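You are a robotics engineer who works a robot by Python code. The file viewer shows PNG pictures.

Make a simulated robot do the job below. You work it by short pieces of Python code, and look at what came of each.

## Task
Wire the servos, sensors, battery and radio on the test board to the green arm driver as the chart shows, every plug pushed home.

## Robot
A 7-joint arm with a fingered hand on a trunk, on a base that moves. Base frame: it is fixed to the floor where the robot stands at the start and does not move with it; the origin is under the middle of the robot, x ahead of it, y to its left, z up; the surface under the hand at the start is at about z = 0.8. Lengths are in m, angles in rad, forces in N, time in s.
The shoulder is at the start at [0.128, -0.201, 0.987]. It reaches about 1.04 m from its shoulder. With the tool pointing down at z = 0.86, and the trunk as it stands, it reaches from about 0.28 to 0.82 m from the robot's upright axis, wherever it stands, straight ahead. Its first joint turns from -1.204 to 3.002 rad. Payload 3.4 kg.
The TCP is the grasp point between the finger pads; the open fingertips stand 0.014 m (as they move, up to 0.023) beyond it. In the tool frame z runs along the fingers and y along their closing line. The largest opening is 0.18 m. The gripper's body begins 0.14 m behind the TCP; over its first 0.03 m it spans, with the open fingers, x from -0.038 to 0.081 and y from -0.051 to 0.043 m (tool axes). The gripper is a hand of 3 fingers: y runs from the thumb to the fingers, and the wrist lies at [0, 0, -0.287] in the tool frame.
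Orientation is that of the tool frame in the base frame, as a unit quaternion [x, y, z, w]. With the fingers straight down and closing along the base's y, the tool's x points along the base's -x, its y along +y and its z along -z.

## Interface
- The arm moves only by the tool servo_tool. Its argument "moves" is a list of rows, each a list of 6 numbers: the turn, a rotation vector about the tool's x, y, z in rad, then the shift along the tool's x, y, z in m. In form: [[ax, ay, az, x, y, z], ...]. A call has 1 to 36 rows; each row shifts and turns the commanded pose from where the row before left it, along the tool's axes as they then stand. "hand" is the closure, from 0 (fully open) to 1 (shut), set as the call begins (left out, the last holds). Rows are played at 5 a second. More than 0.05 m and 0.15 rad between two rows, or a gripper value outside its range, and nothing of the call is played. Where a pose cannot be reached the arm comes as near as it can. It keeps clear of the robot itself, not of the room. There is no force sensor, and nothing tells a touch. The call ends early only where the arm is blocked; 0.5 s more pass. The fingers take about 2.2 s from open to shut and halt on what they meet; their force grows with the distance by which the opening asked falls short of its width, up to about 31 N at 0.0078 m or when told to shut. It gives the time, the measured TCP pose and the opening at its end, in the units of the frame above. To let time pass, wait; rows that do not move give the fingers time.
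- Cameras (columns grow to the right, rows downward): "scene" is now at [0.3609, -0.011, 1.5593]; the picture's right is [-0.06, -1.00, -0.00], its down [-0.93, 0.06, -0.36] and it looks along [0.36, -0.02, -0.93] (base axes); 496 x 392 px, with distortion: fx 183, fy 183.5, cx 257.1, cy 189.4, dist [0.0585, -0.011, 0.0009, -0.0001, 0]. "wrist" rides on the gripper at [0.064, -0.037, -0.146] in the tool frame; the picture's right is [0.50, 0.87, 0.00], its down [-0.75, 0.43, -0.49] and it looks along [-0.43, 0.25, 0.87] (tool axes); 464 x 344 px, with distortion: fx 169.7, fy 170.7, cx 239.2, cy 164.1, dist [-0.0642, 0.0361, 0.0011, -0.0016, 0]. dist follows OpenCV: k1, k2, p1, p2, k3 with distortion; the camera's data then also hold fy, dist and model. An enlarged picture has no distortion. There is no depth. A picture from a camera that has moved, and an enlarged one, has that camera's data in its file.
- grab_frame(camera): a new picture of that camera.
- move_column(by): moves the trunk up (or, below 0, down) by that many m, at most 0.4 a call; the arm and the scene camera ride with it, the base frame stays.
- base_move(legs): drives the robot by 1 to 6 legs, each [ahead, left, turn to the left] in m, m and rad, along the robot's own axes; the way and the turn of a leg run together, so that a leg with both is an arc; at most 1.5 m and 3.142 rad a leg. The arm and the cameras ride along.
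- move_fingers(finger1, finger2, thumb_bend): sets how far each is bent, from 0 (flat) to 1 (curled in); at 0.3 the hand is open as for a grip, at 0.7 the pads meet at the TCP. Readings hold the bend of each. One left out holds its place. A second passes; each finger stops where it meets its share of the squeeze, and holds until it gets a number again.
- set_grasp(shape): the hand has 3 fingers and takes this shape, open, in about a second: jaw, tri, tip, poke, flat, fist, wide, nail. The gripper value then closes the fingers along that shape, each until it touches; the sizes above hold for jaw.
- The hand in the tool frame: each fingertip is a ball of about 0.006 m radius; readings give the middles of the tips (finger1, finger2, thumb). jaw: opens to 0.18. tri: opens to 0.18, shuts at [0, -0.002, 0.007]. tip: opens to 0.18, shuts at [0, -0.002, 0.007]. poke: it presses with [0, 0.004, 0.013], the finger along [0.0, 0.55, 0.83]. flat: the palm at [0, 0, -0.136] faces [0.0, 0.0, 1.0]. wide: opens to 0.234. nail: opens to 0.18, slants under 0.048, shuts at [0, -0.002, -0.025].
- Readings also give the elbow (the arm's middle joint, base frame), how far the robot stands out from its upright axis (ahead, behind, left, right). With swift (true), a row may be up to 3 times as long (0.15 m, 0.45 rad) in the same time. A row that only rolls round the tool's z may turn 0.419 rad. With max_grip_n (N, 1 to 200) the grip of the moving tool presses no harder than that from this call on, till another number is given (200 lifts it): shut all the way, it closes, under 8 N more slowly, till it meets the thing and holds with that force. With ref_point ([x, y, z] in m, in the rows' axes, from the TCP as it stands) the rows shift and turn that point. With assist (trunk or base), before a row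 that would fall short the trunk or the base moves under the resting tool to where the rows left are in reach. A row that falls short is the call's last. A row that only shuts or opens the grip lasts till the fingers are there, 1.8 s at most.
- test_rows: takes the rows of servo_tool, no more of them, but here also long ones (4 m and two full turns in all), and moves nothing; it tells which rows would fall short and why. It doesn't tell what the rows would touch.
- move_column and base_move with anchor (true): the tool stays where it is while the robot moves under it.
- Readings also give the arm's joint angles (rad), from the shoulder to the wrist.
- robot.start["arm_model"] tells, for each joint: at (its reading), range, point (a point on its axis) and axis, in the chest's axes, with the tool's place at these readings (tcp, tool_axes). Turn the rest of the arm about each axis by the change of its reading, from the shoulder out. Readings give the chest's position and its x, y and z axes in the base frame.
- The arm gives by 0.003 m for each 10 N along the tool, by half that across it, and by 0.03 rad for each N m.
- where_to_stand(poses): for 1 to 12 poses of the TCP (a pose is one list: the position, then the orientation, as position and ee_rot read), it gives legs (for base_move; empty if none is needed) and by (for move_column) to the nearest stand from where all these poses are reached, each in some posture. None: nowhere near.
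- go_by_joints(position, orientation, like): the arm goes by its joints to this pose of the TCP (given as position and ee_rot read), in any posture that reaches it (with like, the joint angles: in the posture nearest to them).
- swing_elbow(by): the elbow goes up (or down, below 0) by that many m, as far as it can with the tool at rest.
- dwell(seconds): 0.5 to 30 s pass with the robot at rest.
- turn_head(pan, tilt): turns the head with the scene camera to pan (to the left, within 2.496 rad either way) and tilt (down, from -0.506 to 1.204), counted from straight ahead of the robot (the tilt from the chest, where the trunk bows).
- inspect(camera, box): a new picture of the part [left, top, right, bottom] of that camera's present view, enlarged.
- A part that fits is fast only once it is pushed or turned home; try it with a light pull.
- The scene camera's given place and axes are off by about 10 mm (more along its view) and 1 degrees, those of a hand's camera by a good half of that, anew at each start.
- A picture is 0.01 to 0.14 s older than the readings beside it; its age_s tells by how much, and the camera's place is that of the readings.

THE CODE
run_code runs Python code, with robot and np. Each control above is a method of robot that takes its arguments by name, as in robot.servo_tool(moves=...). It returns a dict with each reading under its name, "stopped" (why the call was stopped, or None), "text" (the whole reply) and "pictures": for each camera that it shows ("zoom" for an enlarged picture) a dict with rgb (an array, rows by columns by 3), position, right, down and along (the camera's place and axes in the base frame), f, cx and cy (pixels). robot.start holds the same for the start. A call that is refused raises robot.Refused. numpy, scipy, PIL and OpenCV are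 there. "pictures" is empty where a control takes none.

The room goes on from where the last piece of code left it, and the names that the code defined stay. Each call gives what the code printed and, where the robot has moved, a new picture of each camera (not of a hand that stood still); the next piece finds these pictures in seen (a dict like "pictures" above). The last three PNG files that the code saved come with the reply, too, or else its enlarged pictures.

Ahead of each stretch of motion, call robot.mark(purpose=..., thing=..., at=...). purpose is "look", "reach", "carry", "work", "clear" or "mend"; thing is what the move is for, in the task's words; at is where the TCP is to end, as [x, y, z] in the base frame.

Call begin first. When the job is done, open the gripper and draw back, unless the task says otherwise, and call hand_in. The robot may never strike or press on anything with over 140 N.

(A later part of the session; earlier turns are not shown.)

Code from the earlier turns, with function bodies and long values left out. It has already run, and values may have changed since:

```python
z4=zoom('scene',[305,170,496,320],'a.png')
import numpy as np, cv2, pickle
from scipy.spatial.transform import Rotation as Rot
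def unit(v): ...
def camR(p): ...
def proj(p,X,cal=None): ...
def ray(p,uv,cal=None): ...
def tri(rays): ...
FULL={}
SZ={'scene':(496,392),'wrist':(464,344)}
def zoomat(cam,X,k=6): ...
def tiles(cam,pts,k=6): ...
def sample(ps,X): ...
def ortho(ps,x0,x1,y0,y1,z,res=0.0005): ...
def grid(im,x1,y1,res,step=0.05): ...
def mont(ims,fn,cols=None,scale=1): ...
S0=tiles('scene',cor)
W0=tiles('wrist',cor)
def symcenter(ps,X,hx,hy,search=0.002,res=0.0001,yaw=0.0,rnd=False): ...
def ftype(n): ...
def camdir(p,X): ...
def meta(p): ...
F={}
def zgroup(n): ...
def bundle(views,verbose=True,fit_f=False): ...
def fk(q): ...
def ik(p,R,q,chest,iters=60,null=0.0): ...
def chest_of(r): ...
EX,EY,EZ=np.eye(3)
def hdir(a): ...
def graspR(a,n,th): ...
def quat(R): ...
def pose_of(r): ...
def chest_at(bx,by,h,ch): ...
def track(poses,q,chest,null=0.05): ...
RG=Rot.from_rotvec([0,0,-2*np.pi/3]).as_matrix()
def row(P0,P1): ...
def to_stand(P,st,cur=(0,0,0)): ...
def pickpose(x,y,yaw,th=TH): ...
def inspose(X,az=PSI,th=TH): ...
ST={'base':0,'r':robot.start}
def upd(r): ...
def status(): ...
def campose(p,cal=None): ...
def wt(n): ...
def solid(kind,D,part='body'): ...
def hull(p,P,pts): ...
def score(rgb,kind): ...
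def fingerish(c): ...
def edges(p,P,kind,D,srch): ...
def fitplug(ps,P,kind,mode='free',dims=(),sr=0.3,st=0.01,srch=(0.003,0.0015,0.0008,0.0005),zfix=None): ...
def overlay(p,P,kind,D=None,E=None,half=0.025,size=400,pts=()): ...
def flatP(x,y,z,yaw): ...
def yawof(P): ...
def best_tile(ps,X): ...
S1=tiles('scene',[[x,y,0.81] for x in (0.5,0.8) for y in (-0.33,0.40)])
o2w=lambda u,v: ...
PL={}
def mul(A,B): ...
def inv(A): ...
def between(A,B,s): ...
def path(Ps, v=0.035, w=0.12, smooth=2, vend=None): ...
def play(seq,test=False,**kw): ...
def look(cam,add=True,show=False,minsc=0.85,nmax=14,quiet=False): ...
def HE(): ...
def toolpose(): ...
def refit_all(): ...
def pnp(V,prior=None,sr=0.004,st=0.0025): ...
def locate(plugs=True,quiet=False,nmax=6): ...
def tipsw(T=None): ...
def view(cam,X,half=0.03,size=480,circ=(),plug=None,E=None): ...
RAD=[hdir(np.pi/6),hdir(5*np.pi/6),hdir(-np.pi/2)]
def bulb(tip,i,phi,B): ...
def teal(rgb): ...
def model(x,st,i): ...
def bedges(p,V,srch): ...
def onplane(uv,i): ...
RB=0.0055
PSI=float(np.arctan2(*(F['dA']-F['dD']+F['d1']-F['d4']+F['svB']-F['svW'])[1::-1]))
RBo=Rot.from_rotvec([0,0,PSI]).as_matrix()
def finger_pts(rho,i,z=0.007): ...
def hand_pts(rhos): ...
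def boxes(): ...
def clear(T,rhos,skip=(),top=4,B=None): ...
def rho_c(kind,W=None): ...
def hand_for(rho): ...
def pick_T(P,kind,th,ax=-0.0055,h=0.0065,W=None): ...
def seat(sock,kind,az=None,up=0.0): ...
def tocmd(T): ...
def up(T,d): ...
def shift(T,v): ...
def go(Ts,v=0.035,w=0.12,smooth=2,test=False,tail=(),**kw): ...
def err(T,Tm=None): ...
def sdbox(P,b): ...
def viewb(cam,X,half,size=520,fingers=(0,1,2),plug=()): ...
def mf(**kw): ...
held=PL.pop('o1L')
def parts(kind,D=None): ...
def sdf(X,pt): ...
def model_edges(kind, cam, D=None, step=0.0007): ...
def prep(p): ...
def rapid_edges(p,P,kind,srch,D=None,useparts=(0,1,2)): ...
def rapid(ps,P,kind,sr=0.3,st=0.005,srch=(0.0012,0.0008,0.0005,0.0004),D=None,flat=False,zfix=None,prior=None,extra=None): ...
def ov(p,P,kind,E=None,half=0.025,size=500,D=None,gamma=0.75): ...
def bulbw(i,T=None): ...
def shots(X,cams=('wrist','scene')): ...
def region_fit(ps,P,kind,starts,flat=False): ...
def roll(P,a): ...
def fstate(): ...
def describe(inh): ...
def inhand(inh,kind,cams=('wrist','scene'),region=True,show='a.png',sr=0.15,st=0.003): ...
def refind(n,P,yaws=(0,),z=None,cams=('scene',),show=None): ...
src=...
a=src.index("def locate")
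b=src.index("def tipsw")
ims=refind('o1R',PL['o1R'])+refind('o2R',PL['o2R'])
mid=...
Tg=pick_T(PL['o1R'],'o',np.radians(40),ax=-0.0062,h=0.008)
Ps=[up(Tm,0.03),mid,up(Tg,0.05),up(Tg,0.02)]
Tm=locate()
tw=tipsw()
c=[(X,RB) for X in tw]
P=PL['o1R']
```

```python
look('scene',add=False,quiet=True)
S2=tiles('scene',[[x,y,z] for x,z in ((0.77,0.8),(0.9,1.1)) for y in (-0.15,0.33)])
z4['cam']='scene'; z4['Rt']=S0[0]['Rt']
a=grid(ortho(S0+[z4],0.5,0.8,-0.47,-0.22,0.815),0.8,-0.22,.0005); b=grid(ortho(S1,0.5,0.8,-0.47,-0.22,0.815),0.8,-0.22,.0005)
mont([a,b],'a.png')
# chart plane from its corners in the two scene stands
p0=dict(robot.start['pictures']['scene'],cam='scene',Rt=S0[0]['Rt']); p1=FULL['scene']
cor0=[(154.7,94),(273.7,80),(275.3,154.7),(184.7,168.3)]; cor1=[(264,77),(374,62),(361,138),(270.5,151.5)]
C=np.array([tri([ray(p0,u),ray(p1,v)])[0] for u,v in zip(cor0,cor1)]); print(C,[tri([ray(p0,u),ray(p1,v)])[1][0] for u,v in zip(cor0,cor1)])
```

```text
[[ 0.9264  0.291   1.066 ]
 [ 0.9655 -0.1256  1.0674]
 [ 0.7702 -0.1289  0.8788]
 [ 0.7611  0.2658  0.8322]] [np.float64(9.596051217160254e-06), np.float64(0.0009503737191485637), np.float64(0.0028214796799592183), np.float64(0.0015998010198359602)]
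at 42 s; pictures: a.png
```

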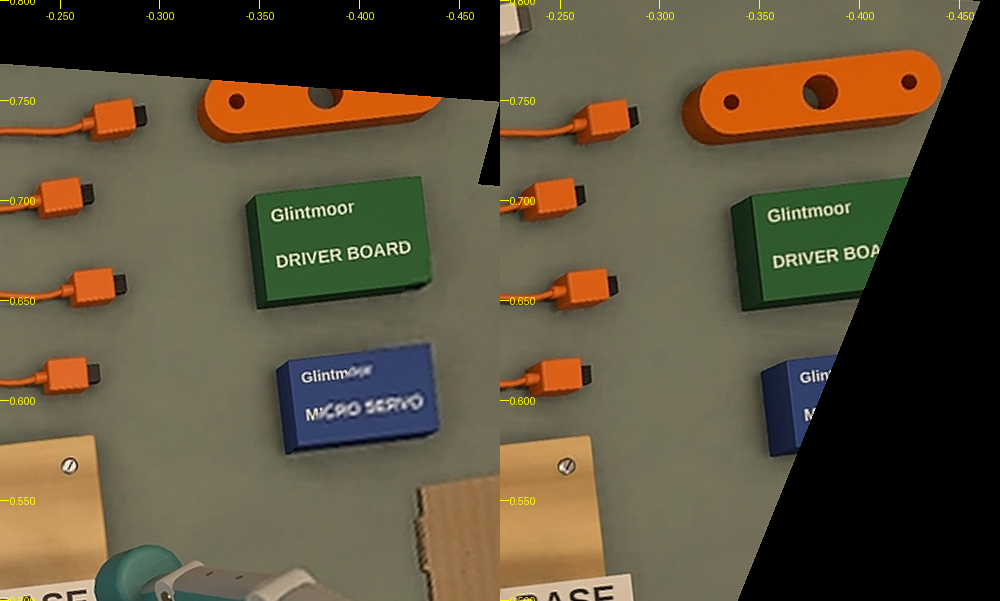

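```python
lib14=r'''
LM={}
def rect(ps,X,ex,ey,hx,hy,res):
    gx=np.arange(int(round(hx/res)),-int(round(hx/res))-1,-1)*res; gy=np.arange(int(round(hy/res)),-int(round(hy/res))-1,-1)*res
    return sample(ps,np.asarray(X)[None,None]+gx[:,None,None]*ex+gy[None,:,None]*ey)
def match(tpl,ps,X,ex,ey,hx,hy,search,res):
    im=rect(ps,X,ex,ey,hx+search,hy+search,res)
    if (im.sum(2)==0).mean()>0.15: return None,0
    g=lambda a:(lambda f:cv2.GaussianBlur(f,(0,0),1.2)-cv2.GaussianBlur(f,(0,0),8))(a.astype(np.float32).mean(2))
    C=cv2.matchTemplate(g(im),g(tpl),cv2.TM_CCOEFF_NORMED); i,j=np.unravel_index(C.argmax(),C.shape)
    if i in(0,C.shape[0]-1) or j in(0,C.shape[1]-1): return None,0
    di=0.5*(C[i-1,j]-C[i+1,j])/(C[i-1,j]-2*C[i,j]+C[i+1,j]); dj=0.5*(C[i,j-1]-C[i,j+1])/(C[i,j-1]-2*C[i,j]+C[i,j+1])
    return X-ex*(i+di-(C.shape[0]-1)/2)*res-ey*(j+dj-(C.shape[1]-1)/2)*res,float(C[i,j])
def make_lm(n,X,A,others,ex=None,ey=None,hx=0.006,hy=0.012,res=0.0003,search=0.009):
    ex=RBo[:,0] if ex is None else ex; ey=RBo[:,1] if ey is None else ey; X=np.array(X,float)
    for it in range(3):
        tpl=rect(A,X,ex,ey,hx,hy,res)
        if (tpl.sum(2)==0).any(): return None
        t=campose(A[0])[1]; rays=[(t,unit(X-t))]; sc=[]
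        for B in others:
            Y,s=match(tpl,B,X,ex,ey,hx,hy,search if it==0 else 0.002,res)
            if s>0.75: t=campose(B[0])[1]; rays.append((t,unit(Y-t))); sc.append(round(s,2))
        if len(rays)<2: return None
        X,e=tri(rays)
    LM[n]=dict(X=X,ex=ex,ey=ey,hx=hx,hy=hy,res=res,tpl=rect(A,X,ex,ey,hx,hy,res)); return X,sc,round(max(e)*1e3,2)
def see_lm(cam,V,nmax=8,search=0.005):
    p=FULL[cam]; R,t=campose(p); W,H=SZ[cam]; got=[]
    for n in sorted(LM,key=lambda n:np.linalg.norm(LM[n]['X']-t)):
        L=LM[n]; X=L['X']; d=np.linalg.norm(X-t)
        if (X-t)@R[:,2]<0.04 or np.abs(camdir(p,X)).max()>1.4 or abs(np.cross(L['ex'],L['ey'])@(t-X))/d<0.3 or (cam=='wrist' and d>0.42): continue
        u,v=proj(p,X)
        if not(12<u<W-12 and 12<v<H-12): continue
        z=zoomat(cam,X,min(6,d/0.04)); Y,s=match(L['tpl'],[z],X,L['ex'],L['ey'],L['hx'],L['hy'],search,L['res'])
        if s>0.82: got.append((X,camdir(p,Y),2.5,n))
        if len(got)>=nmax: break
    return got
def locate(quiet=False,nplug=4):
    V=look('wrist',add=False,quiet=True); p=FULL['wrist']; V['extra']=[]
    if len(V['obs'])<7:
        V['extra']=see_lm('wrist',V); p['Rt']=pnp(V); R,t=campose(p); k=0
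        for n in sorted(PL,key=lambda n:np.linalg.norm(PL[n][0]-t)):
            P=PL[n]; d=np.linalg.norm(P[0]-t)
            if n[0]=='w' or d>0.30 or (P[0]-t)@R[:,2]<0.05 or np.abs(camdir(p,P[0])).max()>1.3: continue
            u,v=proj(p,P[0])
            if not(12<u<452 and 12<v<332): continue
            z=zoomat('wrist',P[0],min(6,d/0.035)); Pc,Dc,info,E=fitplug([z],P,n[0],sr=0.01,st=0.003)
            if info['n'][0]>=45 and info['rms']<0.8: V['extra'].append((P[0],camdir(z,Pc[0]),3.5,n)); k+=1
            if k>=nplug: break
        while True:
            Rt=pnp(V); e=[np.linalg.norm(camdir(dict(Rt=Rt),x[0])-x[1])*np.linalg.norm(x[0]-Rt[1]) for x in V['extra']]
            if not e or max(e)<0.0005 or len(e)+len(V['obs'])<=3: break
            V['extra'].pop(int(np.argmax(e)))
        p['Rt']=Rt
    Tm=toolpose(); Tr=pose_of(ST['r']); ST['tool']=Tm; ST['V']=V
    if not quiet: print('locate',len(V['obs']),[x[3] for x in V['extra']],'rms',round(V.get('rms',0),2),'sd',(V.get('sd',np.zeros(6))[3:]*1e3).round(2),'vis-read mm',((Tm[0]-Tr[0])*1e3).round(1),'mrad',(Rot.from_matrix(Tm[1]@Tr[1].T).as_rotvec()*1e3).round(0))
    return Tm
'''
exec(lib14); open('lib.py','a').write(lib14)
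S3=tiles('scene',[[x,y,0.81] for x in (0.25,0.8) for y in (-0.47,0.62)]); WN=tiles('wrist',[[x,y,0.81] for x in (0.55,0.76) for y in (-0.45,-0.3)],4)
Xb,Yb=RBo[:,0],RBo[:,1]
cand={'gbox1':[0.695,-0.375,0.82],'gbox2':[0.671,-0.378,0.82],'bbox1':[0.612,-0.383,0.818],'bbox2':[0.594,-0.385,0.818]}
for n,X in cand.items(): print(n,make_lm(n,X,WN,[S0+[z4],S3]))
for k in 'BSEW':
    print('svl'+k,make_lm('svl'+k,F['sv'+k]-Yb*0.085,W0,[S0,S3],hx=0.008,hy=0.014), make_lm('snl'+k,F['sn'+k]+Yb*0.08,S0,[W0,S3],hx=0.008,hy=0.014))
print(make_lm('radT',F['rad']-Yb*0.038,W0,[S0,S3],hx=0.007,hy=0.014),make_lm('batT',F['bat']+Yb*0.05,S0,[W0,S3],hx=0.007,hy=0.016))
cu=np.sin(0.48)*Xb+np.cos(0.48)*EZ; c0=np.array([0.787,0.282,0.8])
mont([rect(S,c0+cu*0.07-Yb*0.19,cu,Yb,0.08,0.21,0.0006) for S in (S2,W0,S0)],'a.png',1)
```

```text
gbox1 (array([ 0.696 , -0.3881,  0.8117]), [0.96], np.float64(0.13))
gbox2 (array([ 0.6705, -0.3914,  0.8115]), [0.96], np.float64(0.15))
bbox1 (array([ 0.6098, -0.3902,  0.8135]), [0.79], np.float64(0.07))
bbox2 None
svlB (array([ 0.4931, -0.2334,  0.84  ]), [0.98, 0.98], np.float64(0.1)) (array([0.437 , 0.2486, 0.8322]), [0.98, 0.99], np.float64(0.04))
svlS (array([ 0.441 , -0.2393,  0.84  ]), [0.97, 0.97], np.float64(0.1)) (array([0.3853, 0.2428, 0.8324]), [0.78, 0.99], np.float64(0.04))
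svlE (array([ 0.3891, -0.2454,  0.84  ]), [0.99, 0.97], np.float64(0.11)) (array([0.3335, 0.2369, 0.8323]), [0.99], np.float64(0.01))
svlW (array([ 0.337 , -0.2514,  0.8399]), [0.98, 0.97], np.float64(0.09)) None
(array([ 0.5299, -0.071 ,  0.8341]), [0.98, 0.99], np.float64(0.07)) (array([0.5041, 0.1554, 0.8382]), [0.97, 0.99], np.float64(0.06))
at 42 s; pictures: a.png
```

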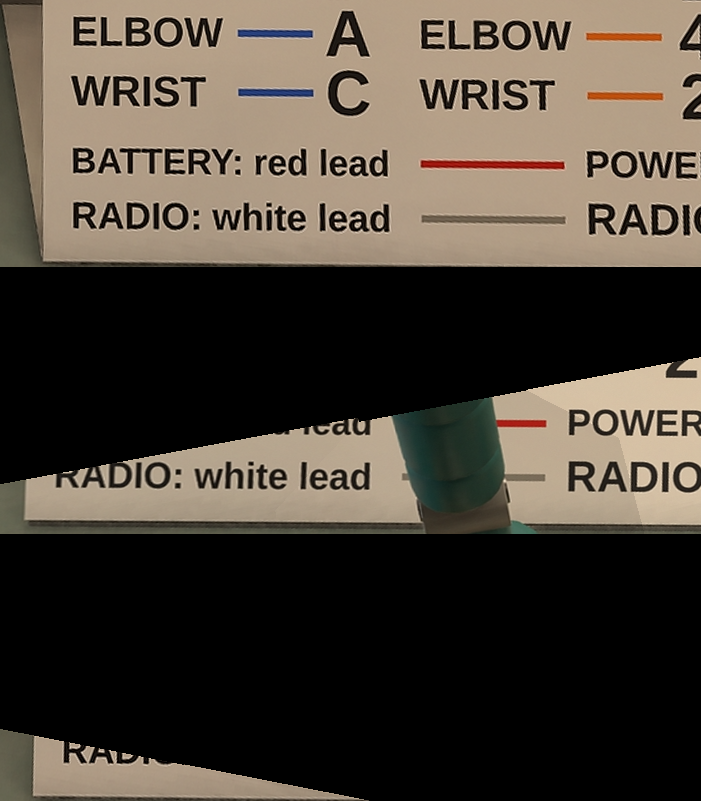

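```python
for n in('gbox1','gbox2','bbox1'): LM.pop(n)
for n,X in {'gbox1':[0.696,-0.374,0.8115],'gbox2':[0.671,-0.378,0.8115],'bbox1':[0.612,-0.378,0.812],'bbox2':[0.595,-0.385,0.812],'link':[0.749,-0.338,0.811]}.items(): print(n,make_lm(n,X,S0+[z4],[S1,S3,W0],hx=0.007,hy=0.008 if n=='link' else 0.012))
cc=c0+cu*0.07-Yb*0.19; t2=campose(S2[0])[1]; cn=np.cross(cu,Yb)
for n,(u,v) in {'ch1':(140,216),'ch2':(260,216),'ch3':(345,216),'ch4':(630,220),'ch5':(640,165)}.items():
    X=cc-cu*(v-133)*.0006-Yb*(u-350)*.0006; X=X+unit(X-t2)*0.009; print(n,make_lm(n,X,S2,[W0],cu,Yb,hx=0.011,hy=0.018,res=0.0005,search=0.012))
ch_=np.array([LM[n]['X'] for n in LM if n.startswith('ch')]); off=((ch_-c0)@cn); print(off)
c1=c0+cn*off.mean(); ST['chart']=(c1+cu*0.15-Yb*0.21-cn*0.01*np.sign(cn[2]),np.stack([cu,Yb,cn],1),np.array([0.16,0.215,0.01])); print(cn,ST['chart'])
P=PL.pop('o1R'); Tm=locate(); ims=refind('o1R',shift(P,[0,0.005,0]),cams=('scene','wrist')); mont(ims,'a.png')
```

```text
gbox1 (array([ 0.6961, -0.3739,  0.8117]), [0.97], np.float64(0.06))
gbox2 (array([ 0.6711, -0.3779,  0.8117]), [0.97], np.float64(0.05))
bbox1 None
bbox2 None
link (array([ 0.7498, -0.3385,  0.8098]), [0.98], np.float64(0.05))
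ch1 None
ch2 None
ch3 None
ch4 None
ch5 None
Traceback (most recent call last):
  File "code45", line 7, in <module>
    ch_=np.array([LM[n]['X'] for n in LM if n.startswith('ch')]); off=((ch_-c0)@cn); print(off)
                                                                        ~~~^~~
ValueError: operands could not be broadcast together with shapes (0,) (3,)
at 42 s; pictures: none, as the robot has not moved
```

```python
src=open('lib.py').read().replace("out[sel]=im[sel];","out[sel]=np.maximum(im[sel],1);"); a=src.index("def sample");b=src.index("def ortho"); exec(src[a:b]); open('lib.py','w').write(src)
for n,(u,v) in {'ch1':(140,216),'ch2':(260,216),'ch3':(345,216),'ch4':(630,220),'ch5':(640,165)}.items():
    X=cc-cu*(v-133)*.0006-Yb*(u-350)*.0006; X=X+unit(X-t2)*0.011; print(n,make_lm(n,X,S2,[W0],cu,Yb,hx=0.011,hy=0.018,res=0.0005,search=0.008))
ch_=np.array([LM[n]['X'] for n in LM if n.startswith('ch')]); off=((ch_-c0)@cn); print(off)
c1=c0+cn*off.mean(); ST['chart']=(c1+cu*0.15-Yb*0.21-cn*0.01*np.sign(cn[2]),np.stack([cu,Yb,cn],1),np.array([0.16,0.215,0.01])); print(cn,ST['chart'])
P=PL.pop('o1R'); Tm=locate(); ims=refind('o1R',shift(P,[0,0.005,0]),cams=('scene','wrist')); mont(ims,'a.png')
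```

```text
ch1 None
ch2 None
ch3 None
ch4 None
ch5 None
Traceback (most recent call last):
  File "code46", line 5, in <module>
    ch_=np.array([LM[n]['X'] for n in LM if n.startswith('ch')]); off=((ch_-c0)@cn); print(off)
                                                                        ~~~^~~
ValueError: operands could not be broadcast together with shapes (0,) (3,)
at 42 s; pictures: none, as the robot has not moved
```

```python
for n,(u,v) in {'ch1':(140,216),'ch2':(260,216),'ch3':(345,216),'ch4':(630,220),'ch5':(640,165)}.items():
    X=cc-cu*(v-133)*.0006-Yb*(u-350)*.0006; X=X-unit(X-t2)*0.011; print(n,make_lm(n,X,S2,[W0],cu,Yb,hx=0.011,hy=0.018,res=0.0005,search=0.008))
ch_=np.array([LM[n]['X'] for n in LM if n.startswith('ch')]); off=((ch_-c0)@cn); print(off)
c1=c0+cn*off.mean(); ST['chart']=(c1+cu*0.15-Yb*0.21-cn*0.01*np.sign(cn[2]),np.stack([cu,Yb,cn],1),np.array([0.16,0.215,0.01])); print(cn,ST['chart'])
P=PL.pop('o1R'); Tm=locate(); ims=refind('o1R',shift(P,[0,0.005,0]),cams=('scene','wrist')); mont(ims,'a.png')
```

```text
ch1 None
ch2 (array([0.8037, 0.1513, 0.8289]), [0.98], np.float64(0.06))
ch3 (array([0.809 , 0.1016, 0.8294]), [0.97], np.float64(0.08))
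ch4 (array([ 0.8259, -0.0649,  0.8288]), [0.98], np.float64(0.06))
ch5 (array([ 0.8422, -0.0698,  0.8563]), [0.98], np.float64(0.09))
[0.0117 0.0123 0.0137 0.0125]
[-0.8813 -0.1001  0.4618] (array([0.8773, 0.0809, 0.9342]), array([[ 0.4588, -0.1128, -0.8813],
       [ 0.0521,  0.9936, -0.1001],
       [ 0.887 ,  0.    ,  0.4618]]), array([0.16 , 0.215, 0.01 ]))
locate 0 ['svlB', 'gbox1', 'gbox2', 'svlS', 'svlE', 'svlW', 'o3R', 'o2R', 'o4R'] rms 0.46 sd [0.22 0.25 0.29] vis-read mm [ 1.2 -0.6  0.1] mrad [ 1.  1. -3.]
o1R [ 0.6153 -0.2501  0.8042] -1.527 {'n': [190, 172], 'inl': 316, 'rms': 0.66, 'sd': array([3.59, 6.75, 2.56, 0.03, 0.05, 0.07])}
at 42 s; pictures: a.png
```

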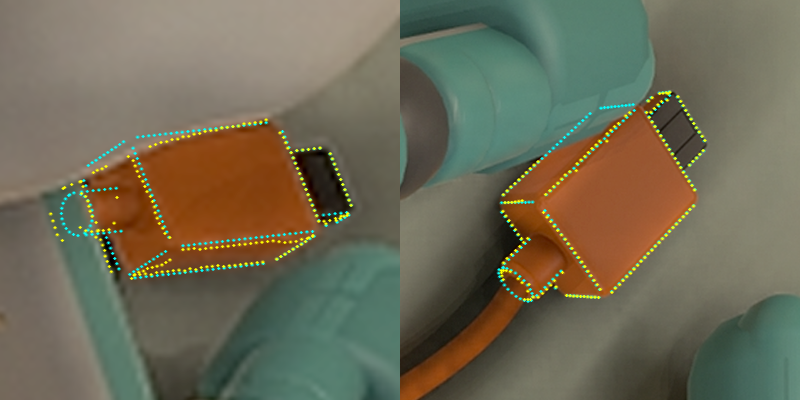

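```python
Tg=pick_T(PL['o1R'],'o',np.radians(40),ax=-0.0062,h=0.0075); print(clear(Tg,[0.018]*3,skip=('o1R',)))
r=go([up(Tg,0.012),up(Tg,0.0025)],v=0.008,hand=hand_for(0.018)); fstate()
held=PL.pop('o1R'); Tm=locate(); err(up(Tg,0.0025)); tw=tipsw(); print((tw-held[0])@held[1]*1e3)
mont([view('wrist',held[0],0.03,500,[(X,RB) for X in tw],[(held,'o')])],'a.png')
```

```text
[(-1.4, 'table', 'f2.0'), (-0.7, 'board', 'f2.8'), (21.0, 'o2R', 'th.0'), (46.8, 'servoB', 'f2.30')]
rows 5 t 43.6 read-cmd mm [-1.1  3.1  2.8] mrad [6. 1. 7.] gap 0.0249 bend [0.64, 0.65, 0.64] elbow z 1.1765
t 43.6 bend [0.64, 0.65, 0.64] rho [18.1, 18.2, 19.5] lat [0.1, -1.6, -0.4] z [6.7 7.  7. ]
locate 0 ['svlB', 'gbox1', 'gbox2', 'svlS', 'svlE', 'o3R', 'o2R'] rms 0.37 sd [0.28 0.24 0.39] vis-read mm [ 0.9 -1.6 -0.7] mrad [ 0.  0. -3.]
tool-aim mm [1.52 0.3  1.84] mrad [3. 2. 1.]
[[ 10.0215   1.7942  26.5841]
 [ -6.4805 -14.9991   6.9862]
 [ -8.0571  18.2532   4.7594]]
at 44 s; pictures: scene, wrist, a.png
```

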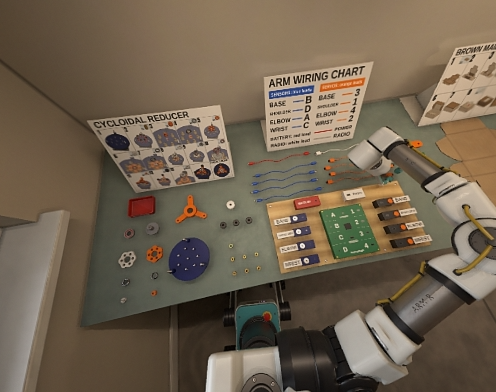

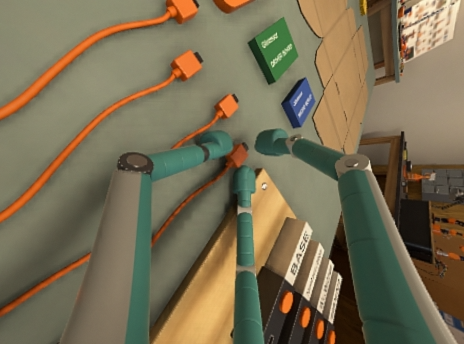

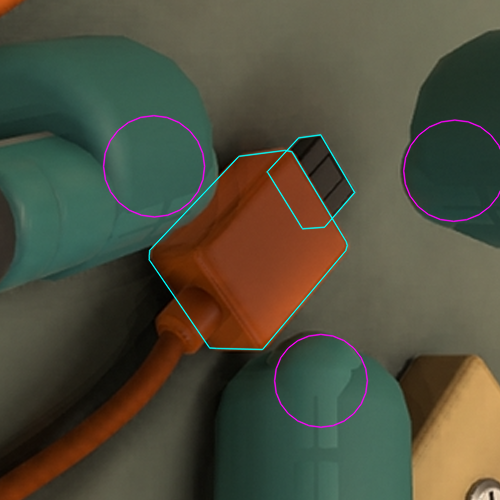

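```python
B=boxes()
def shank(i,T=None):
    T=T or ST['tool']; tp=np.array(ST['r']['fingertips'][i]); q,_=finger_pts(tp@RAD[i],i); q=q+np.r_[np.linspace(1,.5,31),np.linspace(.5,0,16)][:,None]*(tp-q[0]); return q@T[1].T+T[0]
for i in (1,2):
    V=bulbw(i); Vb=np.concatenate([V[:32]*(1-s)+V[32:64]*s for s in np.linspace(0,1,10)]+[V]); print(i,'bulb min z',V[:,2].min().round(4),'to board',round(sdbox(Vb,B['board']).min()*1e3,1))
    print((sdbox(shank(i),B['board'])*1e3).round(1)[:34])
look('scene',add=False,quiet=True)
mont([viewb('scene',tw[1]+[-0.008,0.012,0.003],0.035,700,fingers=(1,)),viewb('wrist',tw[1]+[-0.005,0.008,0.003],0.035,700,fingers=(1,))],'a.png')
```

```text
1 bulb min z 0.797 to board -3.2
[17.3 16.3 15.5 14.7 14.1 13.7 13.4 13.3 13.3 13.6 14.  14.6 15.3 16.2 17.1 18.1 19.2 20.4 21.5 22.7 23.8 25.  26.1 27.2 28.4 29.5 30.7 31.8 33.  34.1 35.3
 35.3 38.9 42.5]
2 bulb min z 0.7952 to board 45.0
[50.5 51.9 53.4 54.8 56.3 57.8 59.3 60.8 62.4 63.9 65.5 67.1 68.7 70.3 71.9 73.5 75.2 76.8 78.5 80.1 81.8 83.5 85.2 86.9 88.5 90.2 92.  93.7 95.4 97.1 98.8
 98.8 98.7 98.8]
at 44 s; pictures: a.png
```

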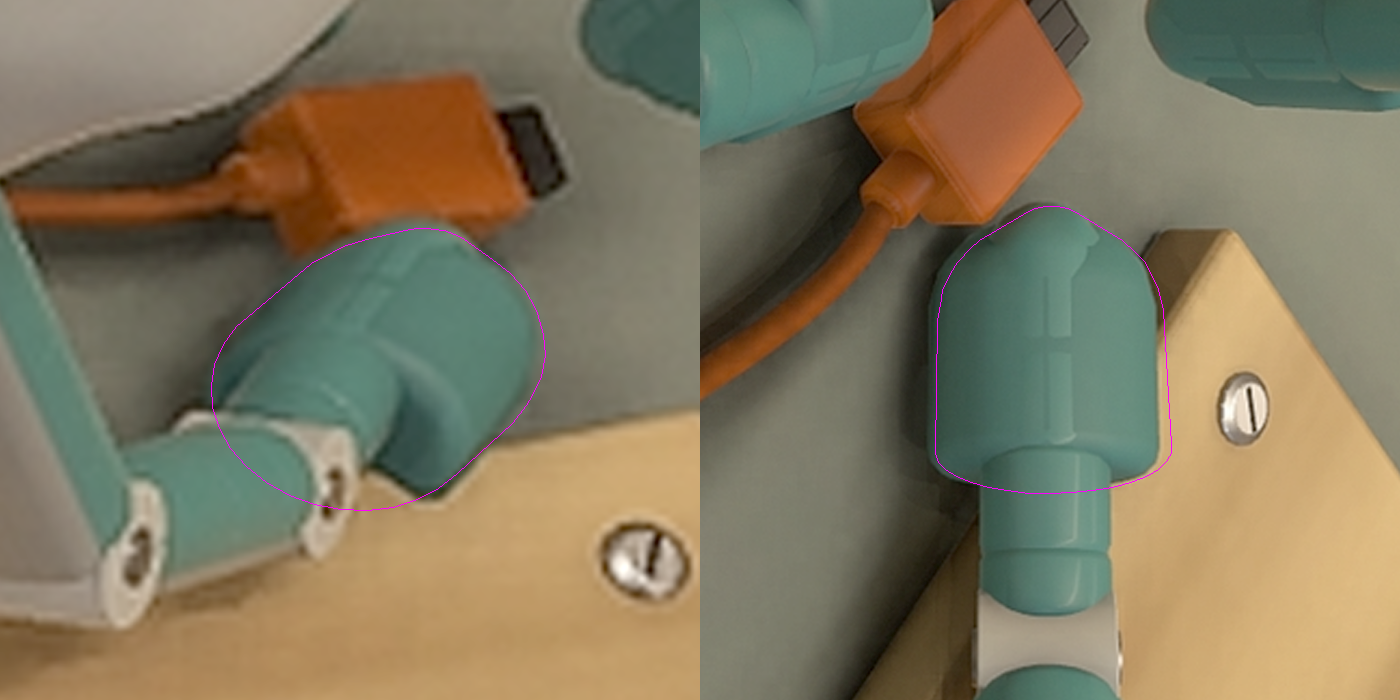

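```python
c,R,h=B['board']; cor=c+R@(h*[1,-1,1]); ims=[]
for cam in('scene','wrist'):
    z=zoomat(cam,cor+[0,0.02,0],6 if cam=='scene' else 3); im=np.ascontiguousarray(z['rgb']).copy()
    for a,b in((cor,cor+Yb*0.08),(cor,cor-Xb*0.05),(cor,cor-EZ*0.0105),(cor-EZ*0.0105,cor-EZ*0.0105+Yb*0.08)):
        cv2.line(im,tuple(proj(z,a).round().astype(int)),tuple(proj(z,b).round().astype(int)),(0,255,255),1)
    ims.append(im)
mont(ims,'a.png',scale=1.6); print(cor)
```

```text
[ 0.5852 -0.2672  0.81  ]
at 44 s; pictures: a.png
```

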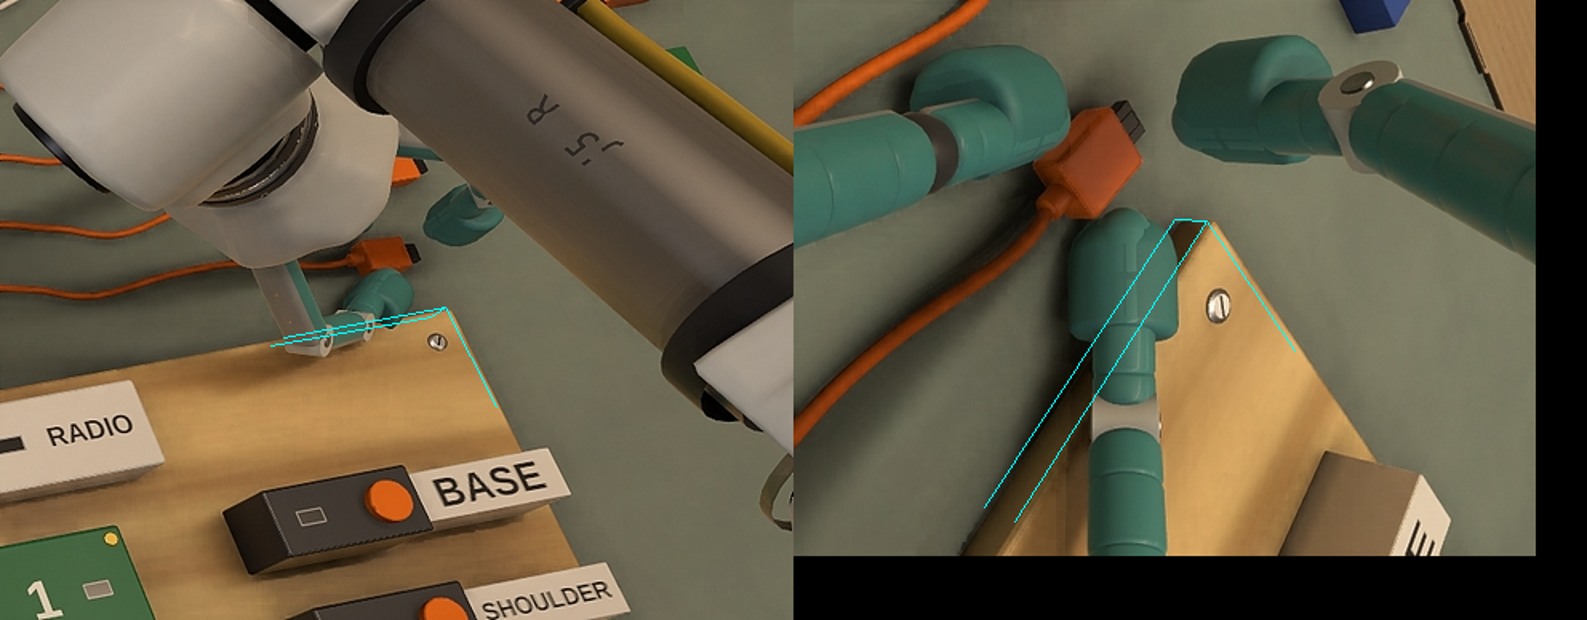

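```python
robot.mark(purpose='work',thing='orange lead: slide its plug clear of the board edge',at=[float(v) for v in Tm[0]+Xb*0.01])
C=ST['cmd']
r=play([shift(C,[0.002,0,0.0015]),shift(C,[0.005,0,0.002]),shift(C,[0.008,0,0.002]),shift(C,[0.011,0,0.002])]); fstate()
Tm=locate(); err(shift(Tg,[0.011,0,0.0045])); look('scene',add=False,quiet=True)
ims=refind('o1R',shift(held,[0.006,0,0]),yaws=(0,-0.2,-0.4),cams=('scene','wrist')); held=PL['o1R']; tw=tipsw(); print((tw-held[0])@held[1]*1e3,[bulbw(i)[:,2].min() for i in range(3)])
mont(ims,'a.png')
```

```text
rows 4 t 44.9 read-cmd mm [0.1 2.8 1.7] mrad [ 6. -0.  4.] gap 0.0252 bend [0.64, 0.65, 0.64] elbow z 1.1617
t 44.9 bend [0.64, 0.65, 0.64] rho [18.1, 18.0, 19.5] lat [0.1, 0.1, -0.4] z [6.7 7.4 7. ]
locate 0 ['svlB', 'gbox1', 'gbox2', 'svlS', 'o3R', 'o2R', 'o4R'] rms 0.55 sd [0.36 0.24 0.39] vis-read mm [ 0.5 -1.  -1.8] mrad [2. 2. 1.]
tool-aim mm [ 2.36  0.62 -0.39] mrad [4. 2. 2.]
o1R [ 0.6267 -0.2493  0.8045] -1.534 {'n': [161, 177], 'inl': 328, 'rms': 0.51, 'sd': array([2.6 , 7.2 , 2.33, 0.03, 0.04, 0.05])}
[[ 10.3331   2.6109  26.0314]
 [ -6.5232 -13.5949   5.2119]
 [ -7.7406  18.6156   3.8675]] [np.float64(0.8250401373480977), np.float64(0.7954704432597947), np.float64(0.794917417639111)]
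at 45 s; pictures: scene, wrist, a.png
```

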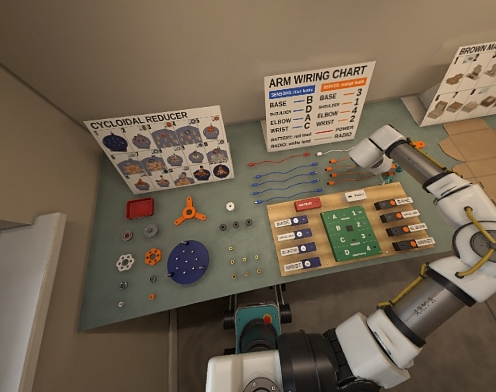

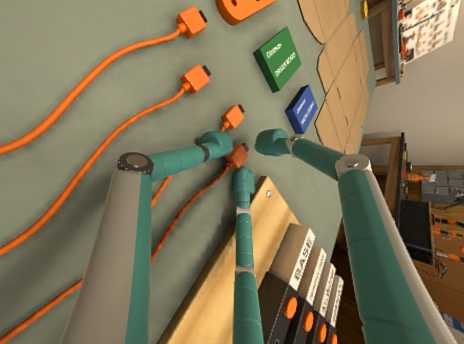

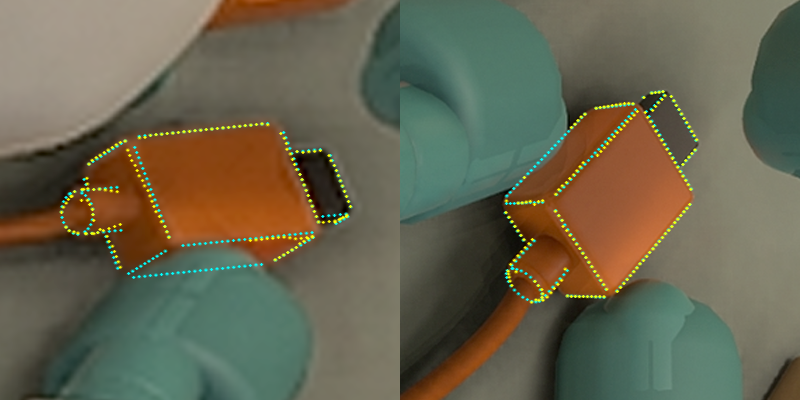

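```python
PL.pop('o1R'); Tg=pick_T(held,'o',np.radians(40),ax=-0.0062,h=0.0078)
robot.mark(purpose='reach',thing='orange lead for the BASE servo, its right plug',at=[float(v) for v in Tg[0]])
r=go([Tg]); fstate(); Tm=locate(); err(Tg); tw=tipsw(); print((tw-held[0])@held[1]*1e3)
mont([view('wrist',held[0],0.03,400,[(X,RB) for X in tw],[(held,'o')])],'a.png')
```

```text
rows 1 t 45.6 read-cmd mm [-1.6  3.9  1.3] mrad [-2.  2.  6.] gap 0.0252 bend [0.64, 0.65, 0.64] elbow z 1.1603
t 45.6 bend [0.64, 0.65, 0.64] rho [18.1, 18.0, 19.5] lat [0.1, 0.1, -0.4] z [6.7 7.4 7. ]
locate 0 ['svlB', 'gbox1', 'gbox2', 'svlS', 'o3R', 'o2R', 'o4R'] rms 0.5 sd [0.35 0.23 0.37] vis-read mm [ 0.8 -1.8 -0.3] mrad [5. 1. 0.]
tool-aim mm [-1.48  0.25  1.15] mrad [-4.  2.  1.]
[[  9.6929  -0.9063  23.9379]
 [ -7.1129 -16.9739   2.9708]
 [ -8.0637  15.2456   1.6249]]
at 46 s; pictures: scene, wrist, a.png
```

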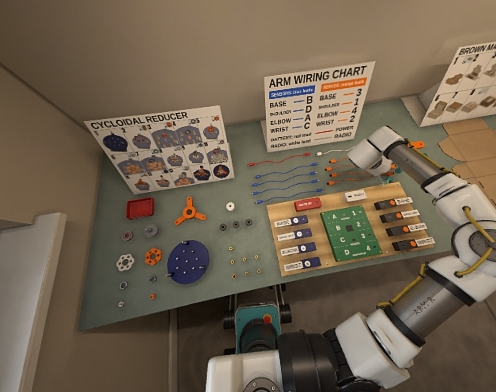

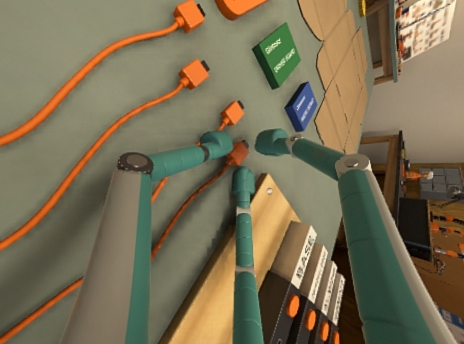

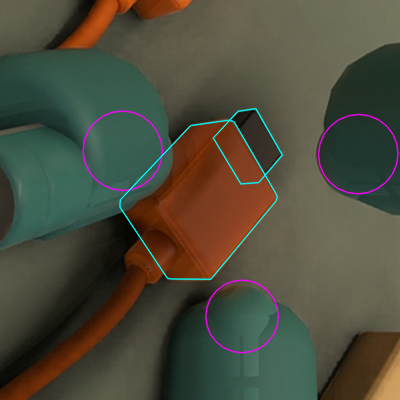

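```python
r=play([shift(ST['cmd'],[0.0006,0,-0.0015])]); fstate(); Tm=locate(); err(Tg); tw=tipsw(); print((tw-held[0])@held[1]*1e3)
r=play([ST['cmd']],hand=hand_for(0.0128)); fstate()
Tm=locate(); err(Tg); look('scene',add=False,quiet=True); inh=inhand(mul(inv(Tm),held),'o')
```

```text
rows 1 t 46.3 read-cmd mm [-0.7  2.   2.4] mrad [0. 1. 5.] gap 0.0251 bend [0.64, 0.65, 0.64] elbow z 1.1602
t 46.3 bend [0.64, 0.65, 0.64] rho [18.1, 18.0, 18.0] lat [0.1, 0.1, 0.3] z [6.7 7.4 7.5]
locate 0 ['svlB', 'gbox1', 'gbox2', 'svlS', 'o3R', 'o2R', 'o4R'] rms 0.6 sd [0.35 0.23 0.38] vis-read mm [ 0.2 -0.8 -0.4] mrad [3. 2. 0.]
tool-aim mm [-0.57 -0.6   0.68] mrad [-4.  1.  0.]
[[ 10.5749  -0.0655  23.4457]
 [ -6.2479 -16.1097   2.4744]
 [ -5.9211  15.182    1.8926]]
rows 1 t 47.2 read-cmd mm [-0.7  1.9  2. ] mrad [-2.  2.  6.] gap 0.0168 bend [0.72, 0.67, 0.66] elbow z 1.1602
t 47.2 bend [0.72, 0.67, 0.66] rho [-0.5, 13.0, 10.5] lat [0.2, -4.5, -0.3] z [2.4 6.2 4.4]
locate 0 ['svlB', 'gbox1', 'gbox2', 'svlS', 'o3R', 'o2R', 'o4R'] rms 0.54 sd [0.35 0.23 0.37] vis-read mm [ 0.3 -0.8 -0.6] mrad [ 5.  1. -1.]
tool-aim mm [-0.45 -0.73  0.12] mrad [-5.  2.  0.]
inhand {'n': [59, 42], 'inl': 90, 'rms': 0.68, 'sd': array([ 8.7 , 24.19,  4.86,  0.09,  0.12,  0.17])} moved mm [ 0.8 -1.5  2.4] deg [-7.2  4.8  7.3]
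theta 35.1 z in plug [ 0.82 -0.04 -0.57] tips in plug mm [[-5.8, 0.8, 8.6], [-5.6, -12.2, 3.3], [-5.9, 10.5, 4.3]]
at 47 s; pictures: scene, wrist, a.png
```

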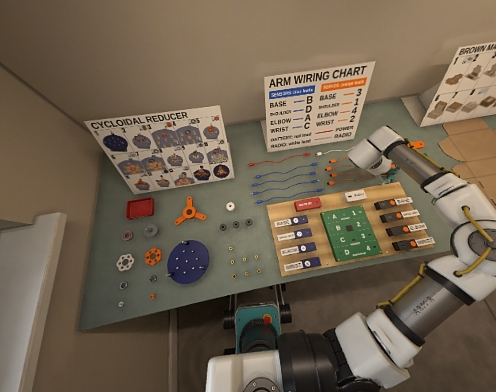

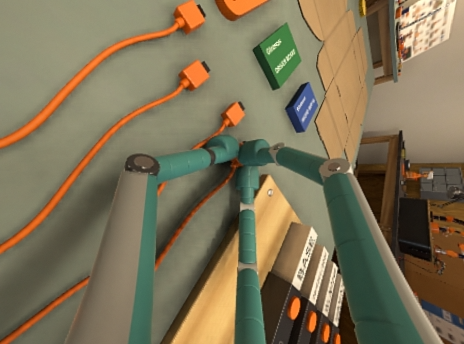

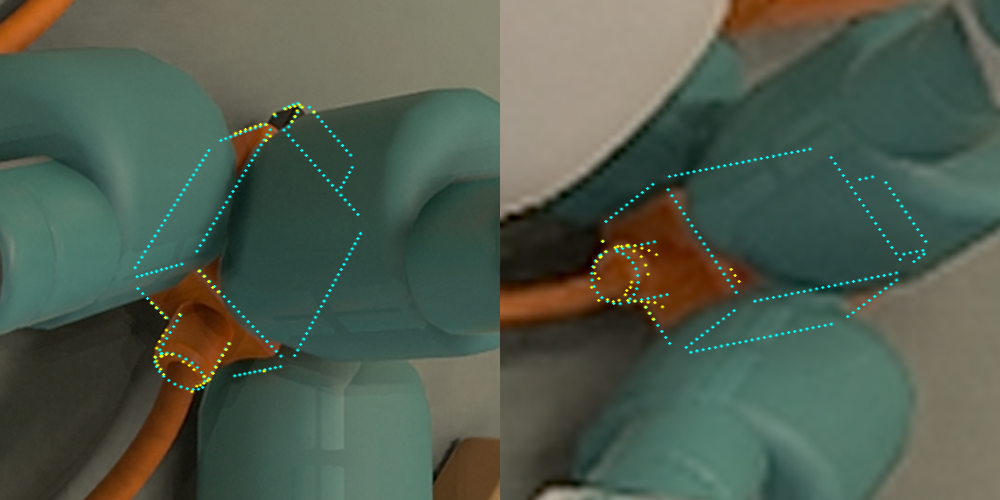

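```python
tw=tipsw(); ps=shots(held[0]); ims=[]
for P0 in (held,up(held,0.0015),up(held,0.003)):
    Pc,info,E=rapid(ps,P0,'o',sr=0.15,st=0.003,srch=(0.002,0.0012,0.0008,0.0005,0.0004)); print(Pc[0]-held[0],np.degrees(Rot.from_matrix(held[1].T@Pc[1]).as_rotvec()).round(1),info['n'],info['inl'],((tw-Pc[0])@Pc[1]*1e3).round(1).tolist())
mont([ov(ps[0],Pc,'o',None,0.018,700),ov(ps[1],Pc,'o',None,0.02,700)],'a.png')
```

```text
[-0.0012 -0.0017 -0.0011] [0.9 3.6 1.7] [50, 35] 71 [[-6.8, 1.4, 12.0], [-5.4, -12.2, 8.6], [-7.9, 10.3, 6.4]]
[-0.0017 -0.0027  0.001 ] [-9.7 -3.   0.7] [41, 44] 70 [[-6.5, -0.3, 10.7], [-5.3, -12.9, 4.8], [-8.3, 9.5, 7.0]]
[-0.0007 -0.0011  0.0028] [-10.   -3.2  -1.8] [44, 28] 58 [[-5.0, -1.4, 8.7], [-3.3, -13.9, 2.6], [-7.2, 8.3, 5.1]]
at 47 s; pictures: a.png
```

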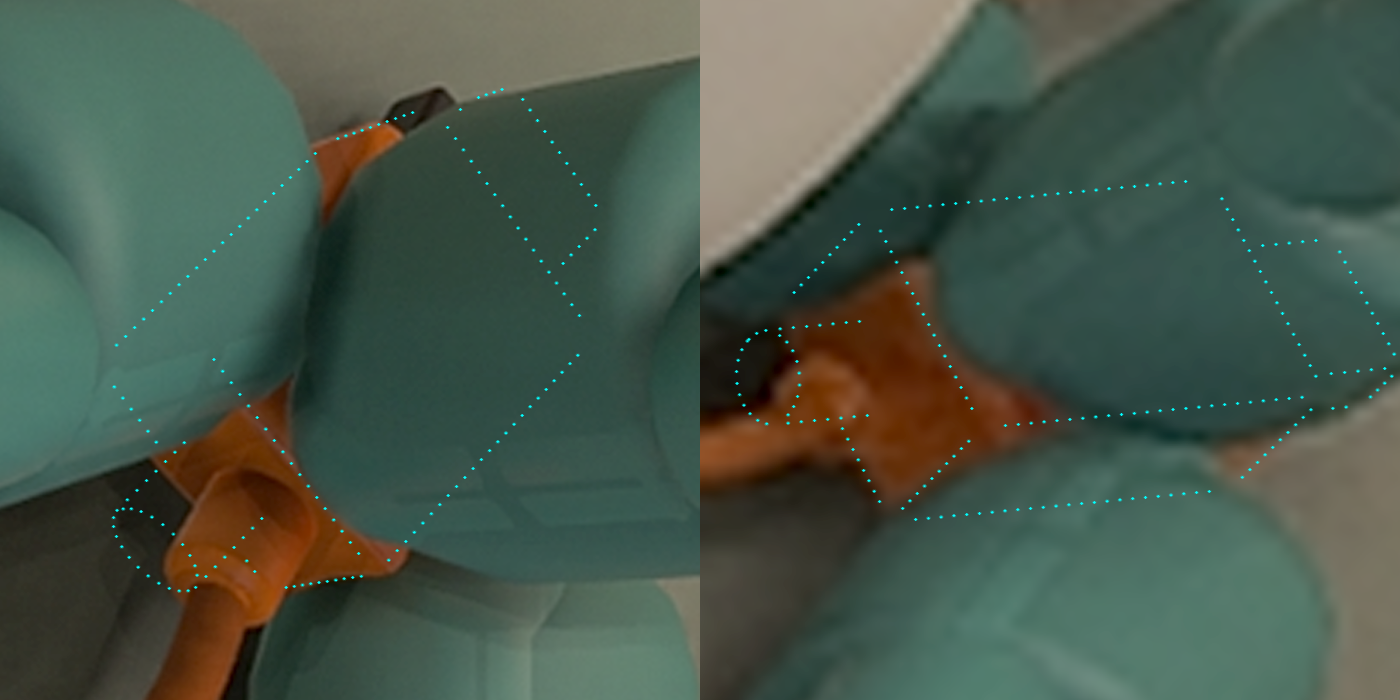

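```python
r=mf(finger1=0.675)
Tm=locate(); look('scene',add=False,quiet=True); inh=inhand(inh,'o'); print(mul(Tm,inh))
```

```text
t 48.1 bend [0.67, 0.68, 0.66] rho [13.7, 12.4, 14.4] lat [0.4, -2.1, 0.8] z [6.1 5.6 7.4]
locate 0 ['svlB', 'gbox1', 'gbox2', 'svlS', 'o3R', 'o2R', 'o4R'] rms 0.51 sd [0.34 0.23 0.37] vis-read mm [ 1.5 -0.2 -1.1] mrad [ 6.  1. -1.]
inhand {'n': [119, 98], 'inl': 195, 'rms': 0.64, 'sd': array([ 4.3 , 11.46,  3.1 ,  0.04,  0.07,  0.08])} moved mm [ 0.6  1.  -0.6] deg [-3.6 -3.2 -3.5]
theta 38.3 z in plug [ 0.78  0.04 -0.62] tips in plug mm [[5.8, -3.6, 18.1], [-6.6, -11.8, 2.6], [-4.7, 12.9, 3.8]]
(array([ 0.6262, -0.2504,  0.8059]), array([[ 0.1079,  0.9807,  0.1629],
       [-0.9937,  0.1112, -0.0111],
       [-0.029 , -0.1607,  0.9866]]))
at 48 s; pictures: scene, wrist, a.png
```

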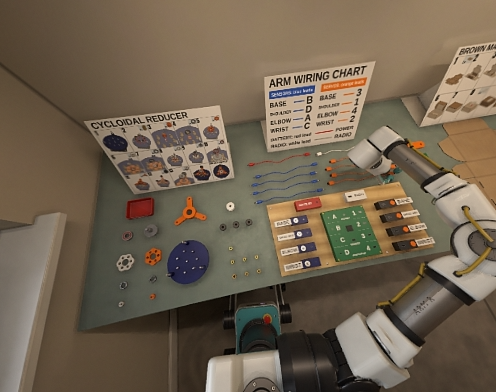

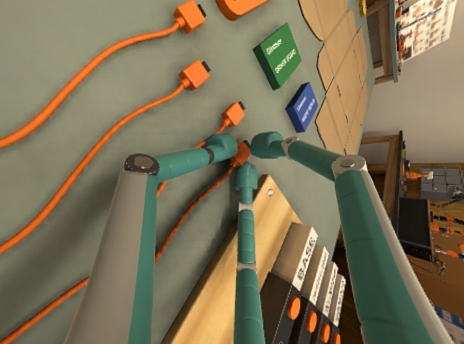

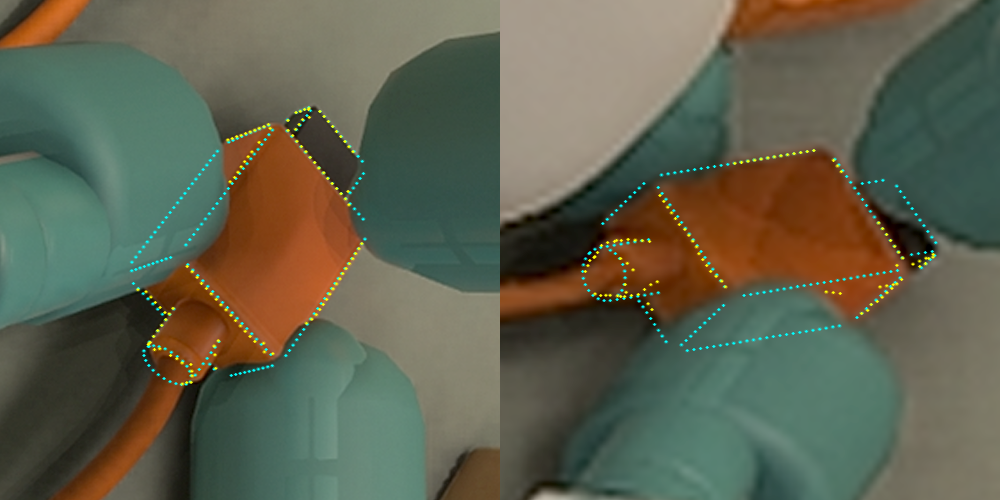

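```python
src=open('lib.py').read()
a=src.index("def finger_pts");b=src.index("def hand_pts")
new='''def finger_pts(rho,i,z=0.007):
    M=np.array([0.032,-0.14]);Tp=np.array([rho,z]);d=Tp-M;L=np.linalg.norm(d);l1,l2=0.0736,0.0906
    a=np.arccos(np.clip((l1*l1+L*L-l2*l2)/(2*l1*L),-1,1)); b=np.arctan2(d[0],d[1])+a; Pp=M+l1*np.array([np.sin(b),np.cos(b)])
    s=np.linspace(0,1,31)[:,None]; q=np.r_[Tp+s*(Pp-Tp),Pp+s[::2]*(M-Pp)]; r=np.r_[np.interp(np.arange(31),[0,10,26,30],[0.0058,0.007,0.008,0.0105]),np.full(16,0.0095)]
    ax=unit(Tp-Pp); bk=np.array([ax[1],-ax[0]]); q=np.r_[q,[Tp-ax*t+bk*0.0045 for t in(0.013,0.017,0.021,0.025)]]; r=np.r_[r,[0.009]*4]
    return q[:,:1]*RAD[i]+q[:,1:]*EZ,r
'''
src=src[:a]+new+src[b:]; exec(new); open('lib.py','w').write(src)
robot.mark(purpose='carry',thing='orange lead, plug into the BASE servo',at=[float(v) for v in F['svB']+[0,0,0.012]])
r=go([up(Tm,0.035)],v=0.012); fstate()
Tm=locate(); look('scene',add=False,quiet=True); inh=inhand(inh,'o')
```

```text
rows 5 t 49.5 read-cmd mm [-0.8  1.8  0.6] mrad [1. 3. 5.] gap 0.0089 bend [0.67, 0.68, 0.66] elbow z 1.1754
t 49.5 bend [0.67, 0.68, 0.66] rho [13.7, 12.4, 14.4] lat [0.4, -2.1, 0.8] z [6.1 5.6 7.4]
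locate 1 ['svlB', 'link', 'gbox1', 'gbox2', 'svlS', 'svlE', 'svlW', 'o3R', 'o2R', 'o4R'] rms 0.45 sd [0.21 0.22 0.17] vis-read mm [ 0.  -0.5 -1.5] mrad [4. 0. 0.]
inhand {'n': [121, 108], 'inl': 220, 'rms': 0.51, 'sd': array([3.6 , 9.01, 3.23, 0.03, 0.06, 0.07])} moved mm [ 0.2 -0.1  0. ] deg [2.3 1.3 0.3]
theta 37.0 z in plug [ 0.8   0.02 -0.6 ] tips in plug mm [[5.1, -2.8, 18.3], [-7.0, -11.5, 2.9], [-5.0, 13.2, 3.2]]
at 50 s; pictures: scene, wrist, a.png
```

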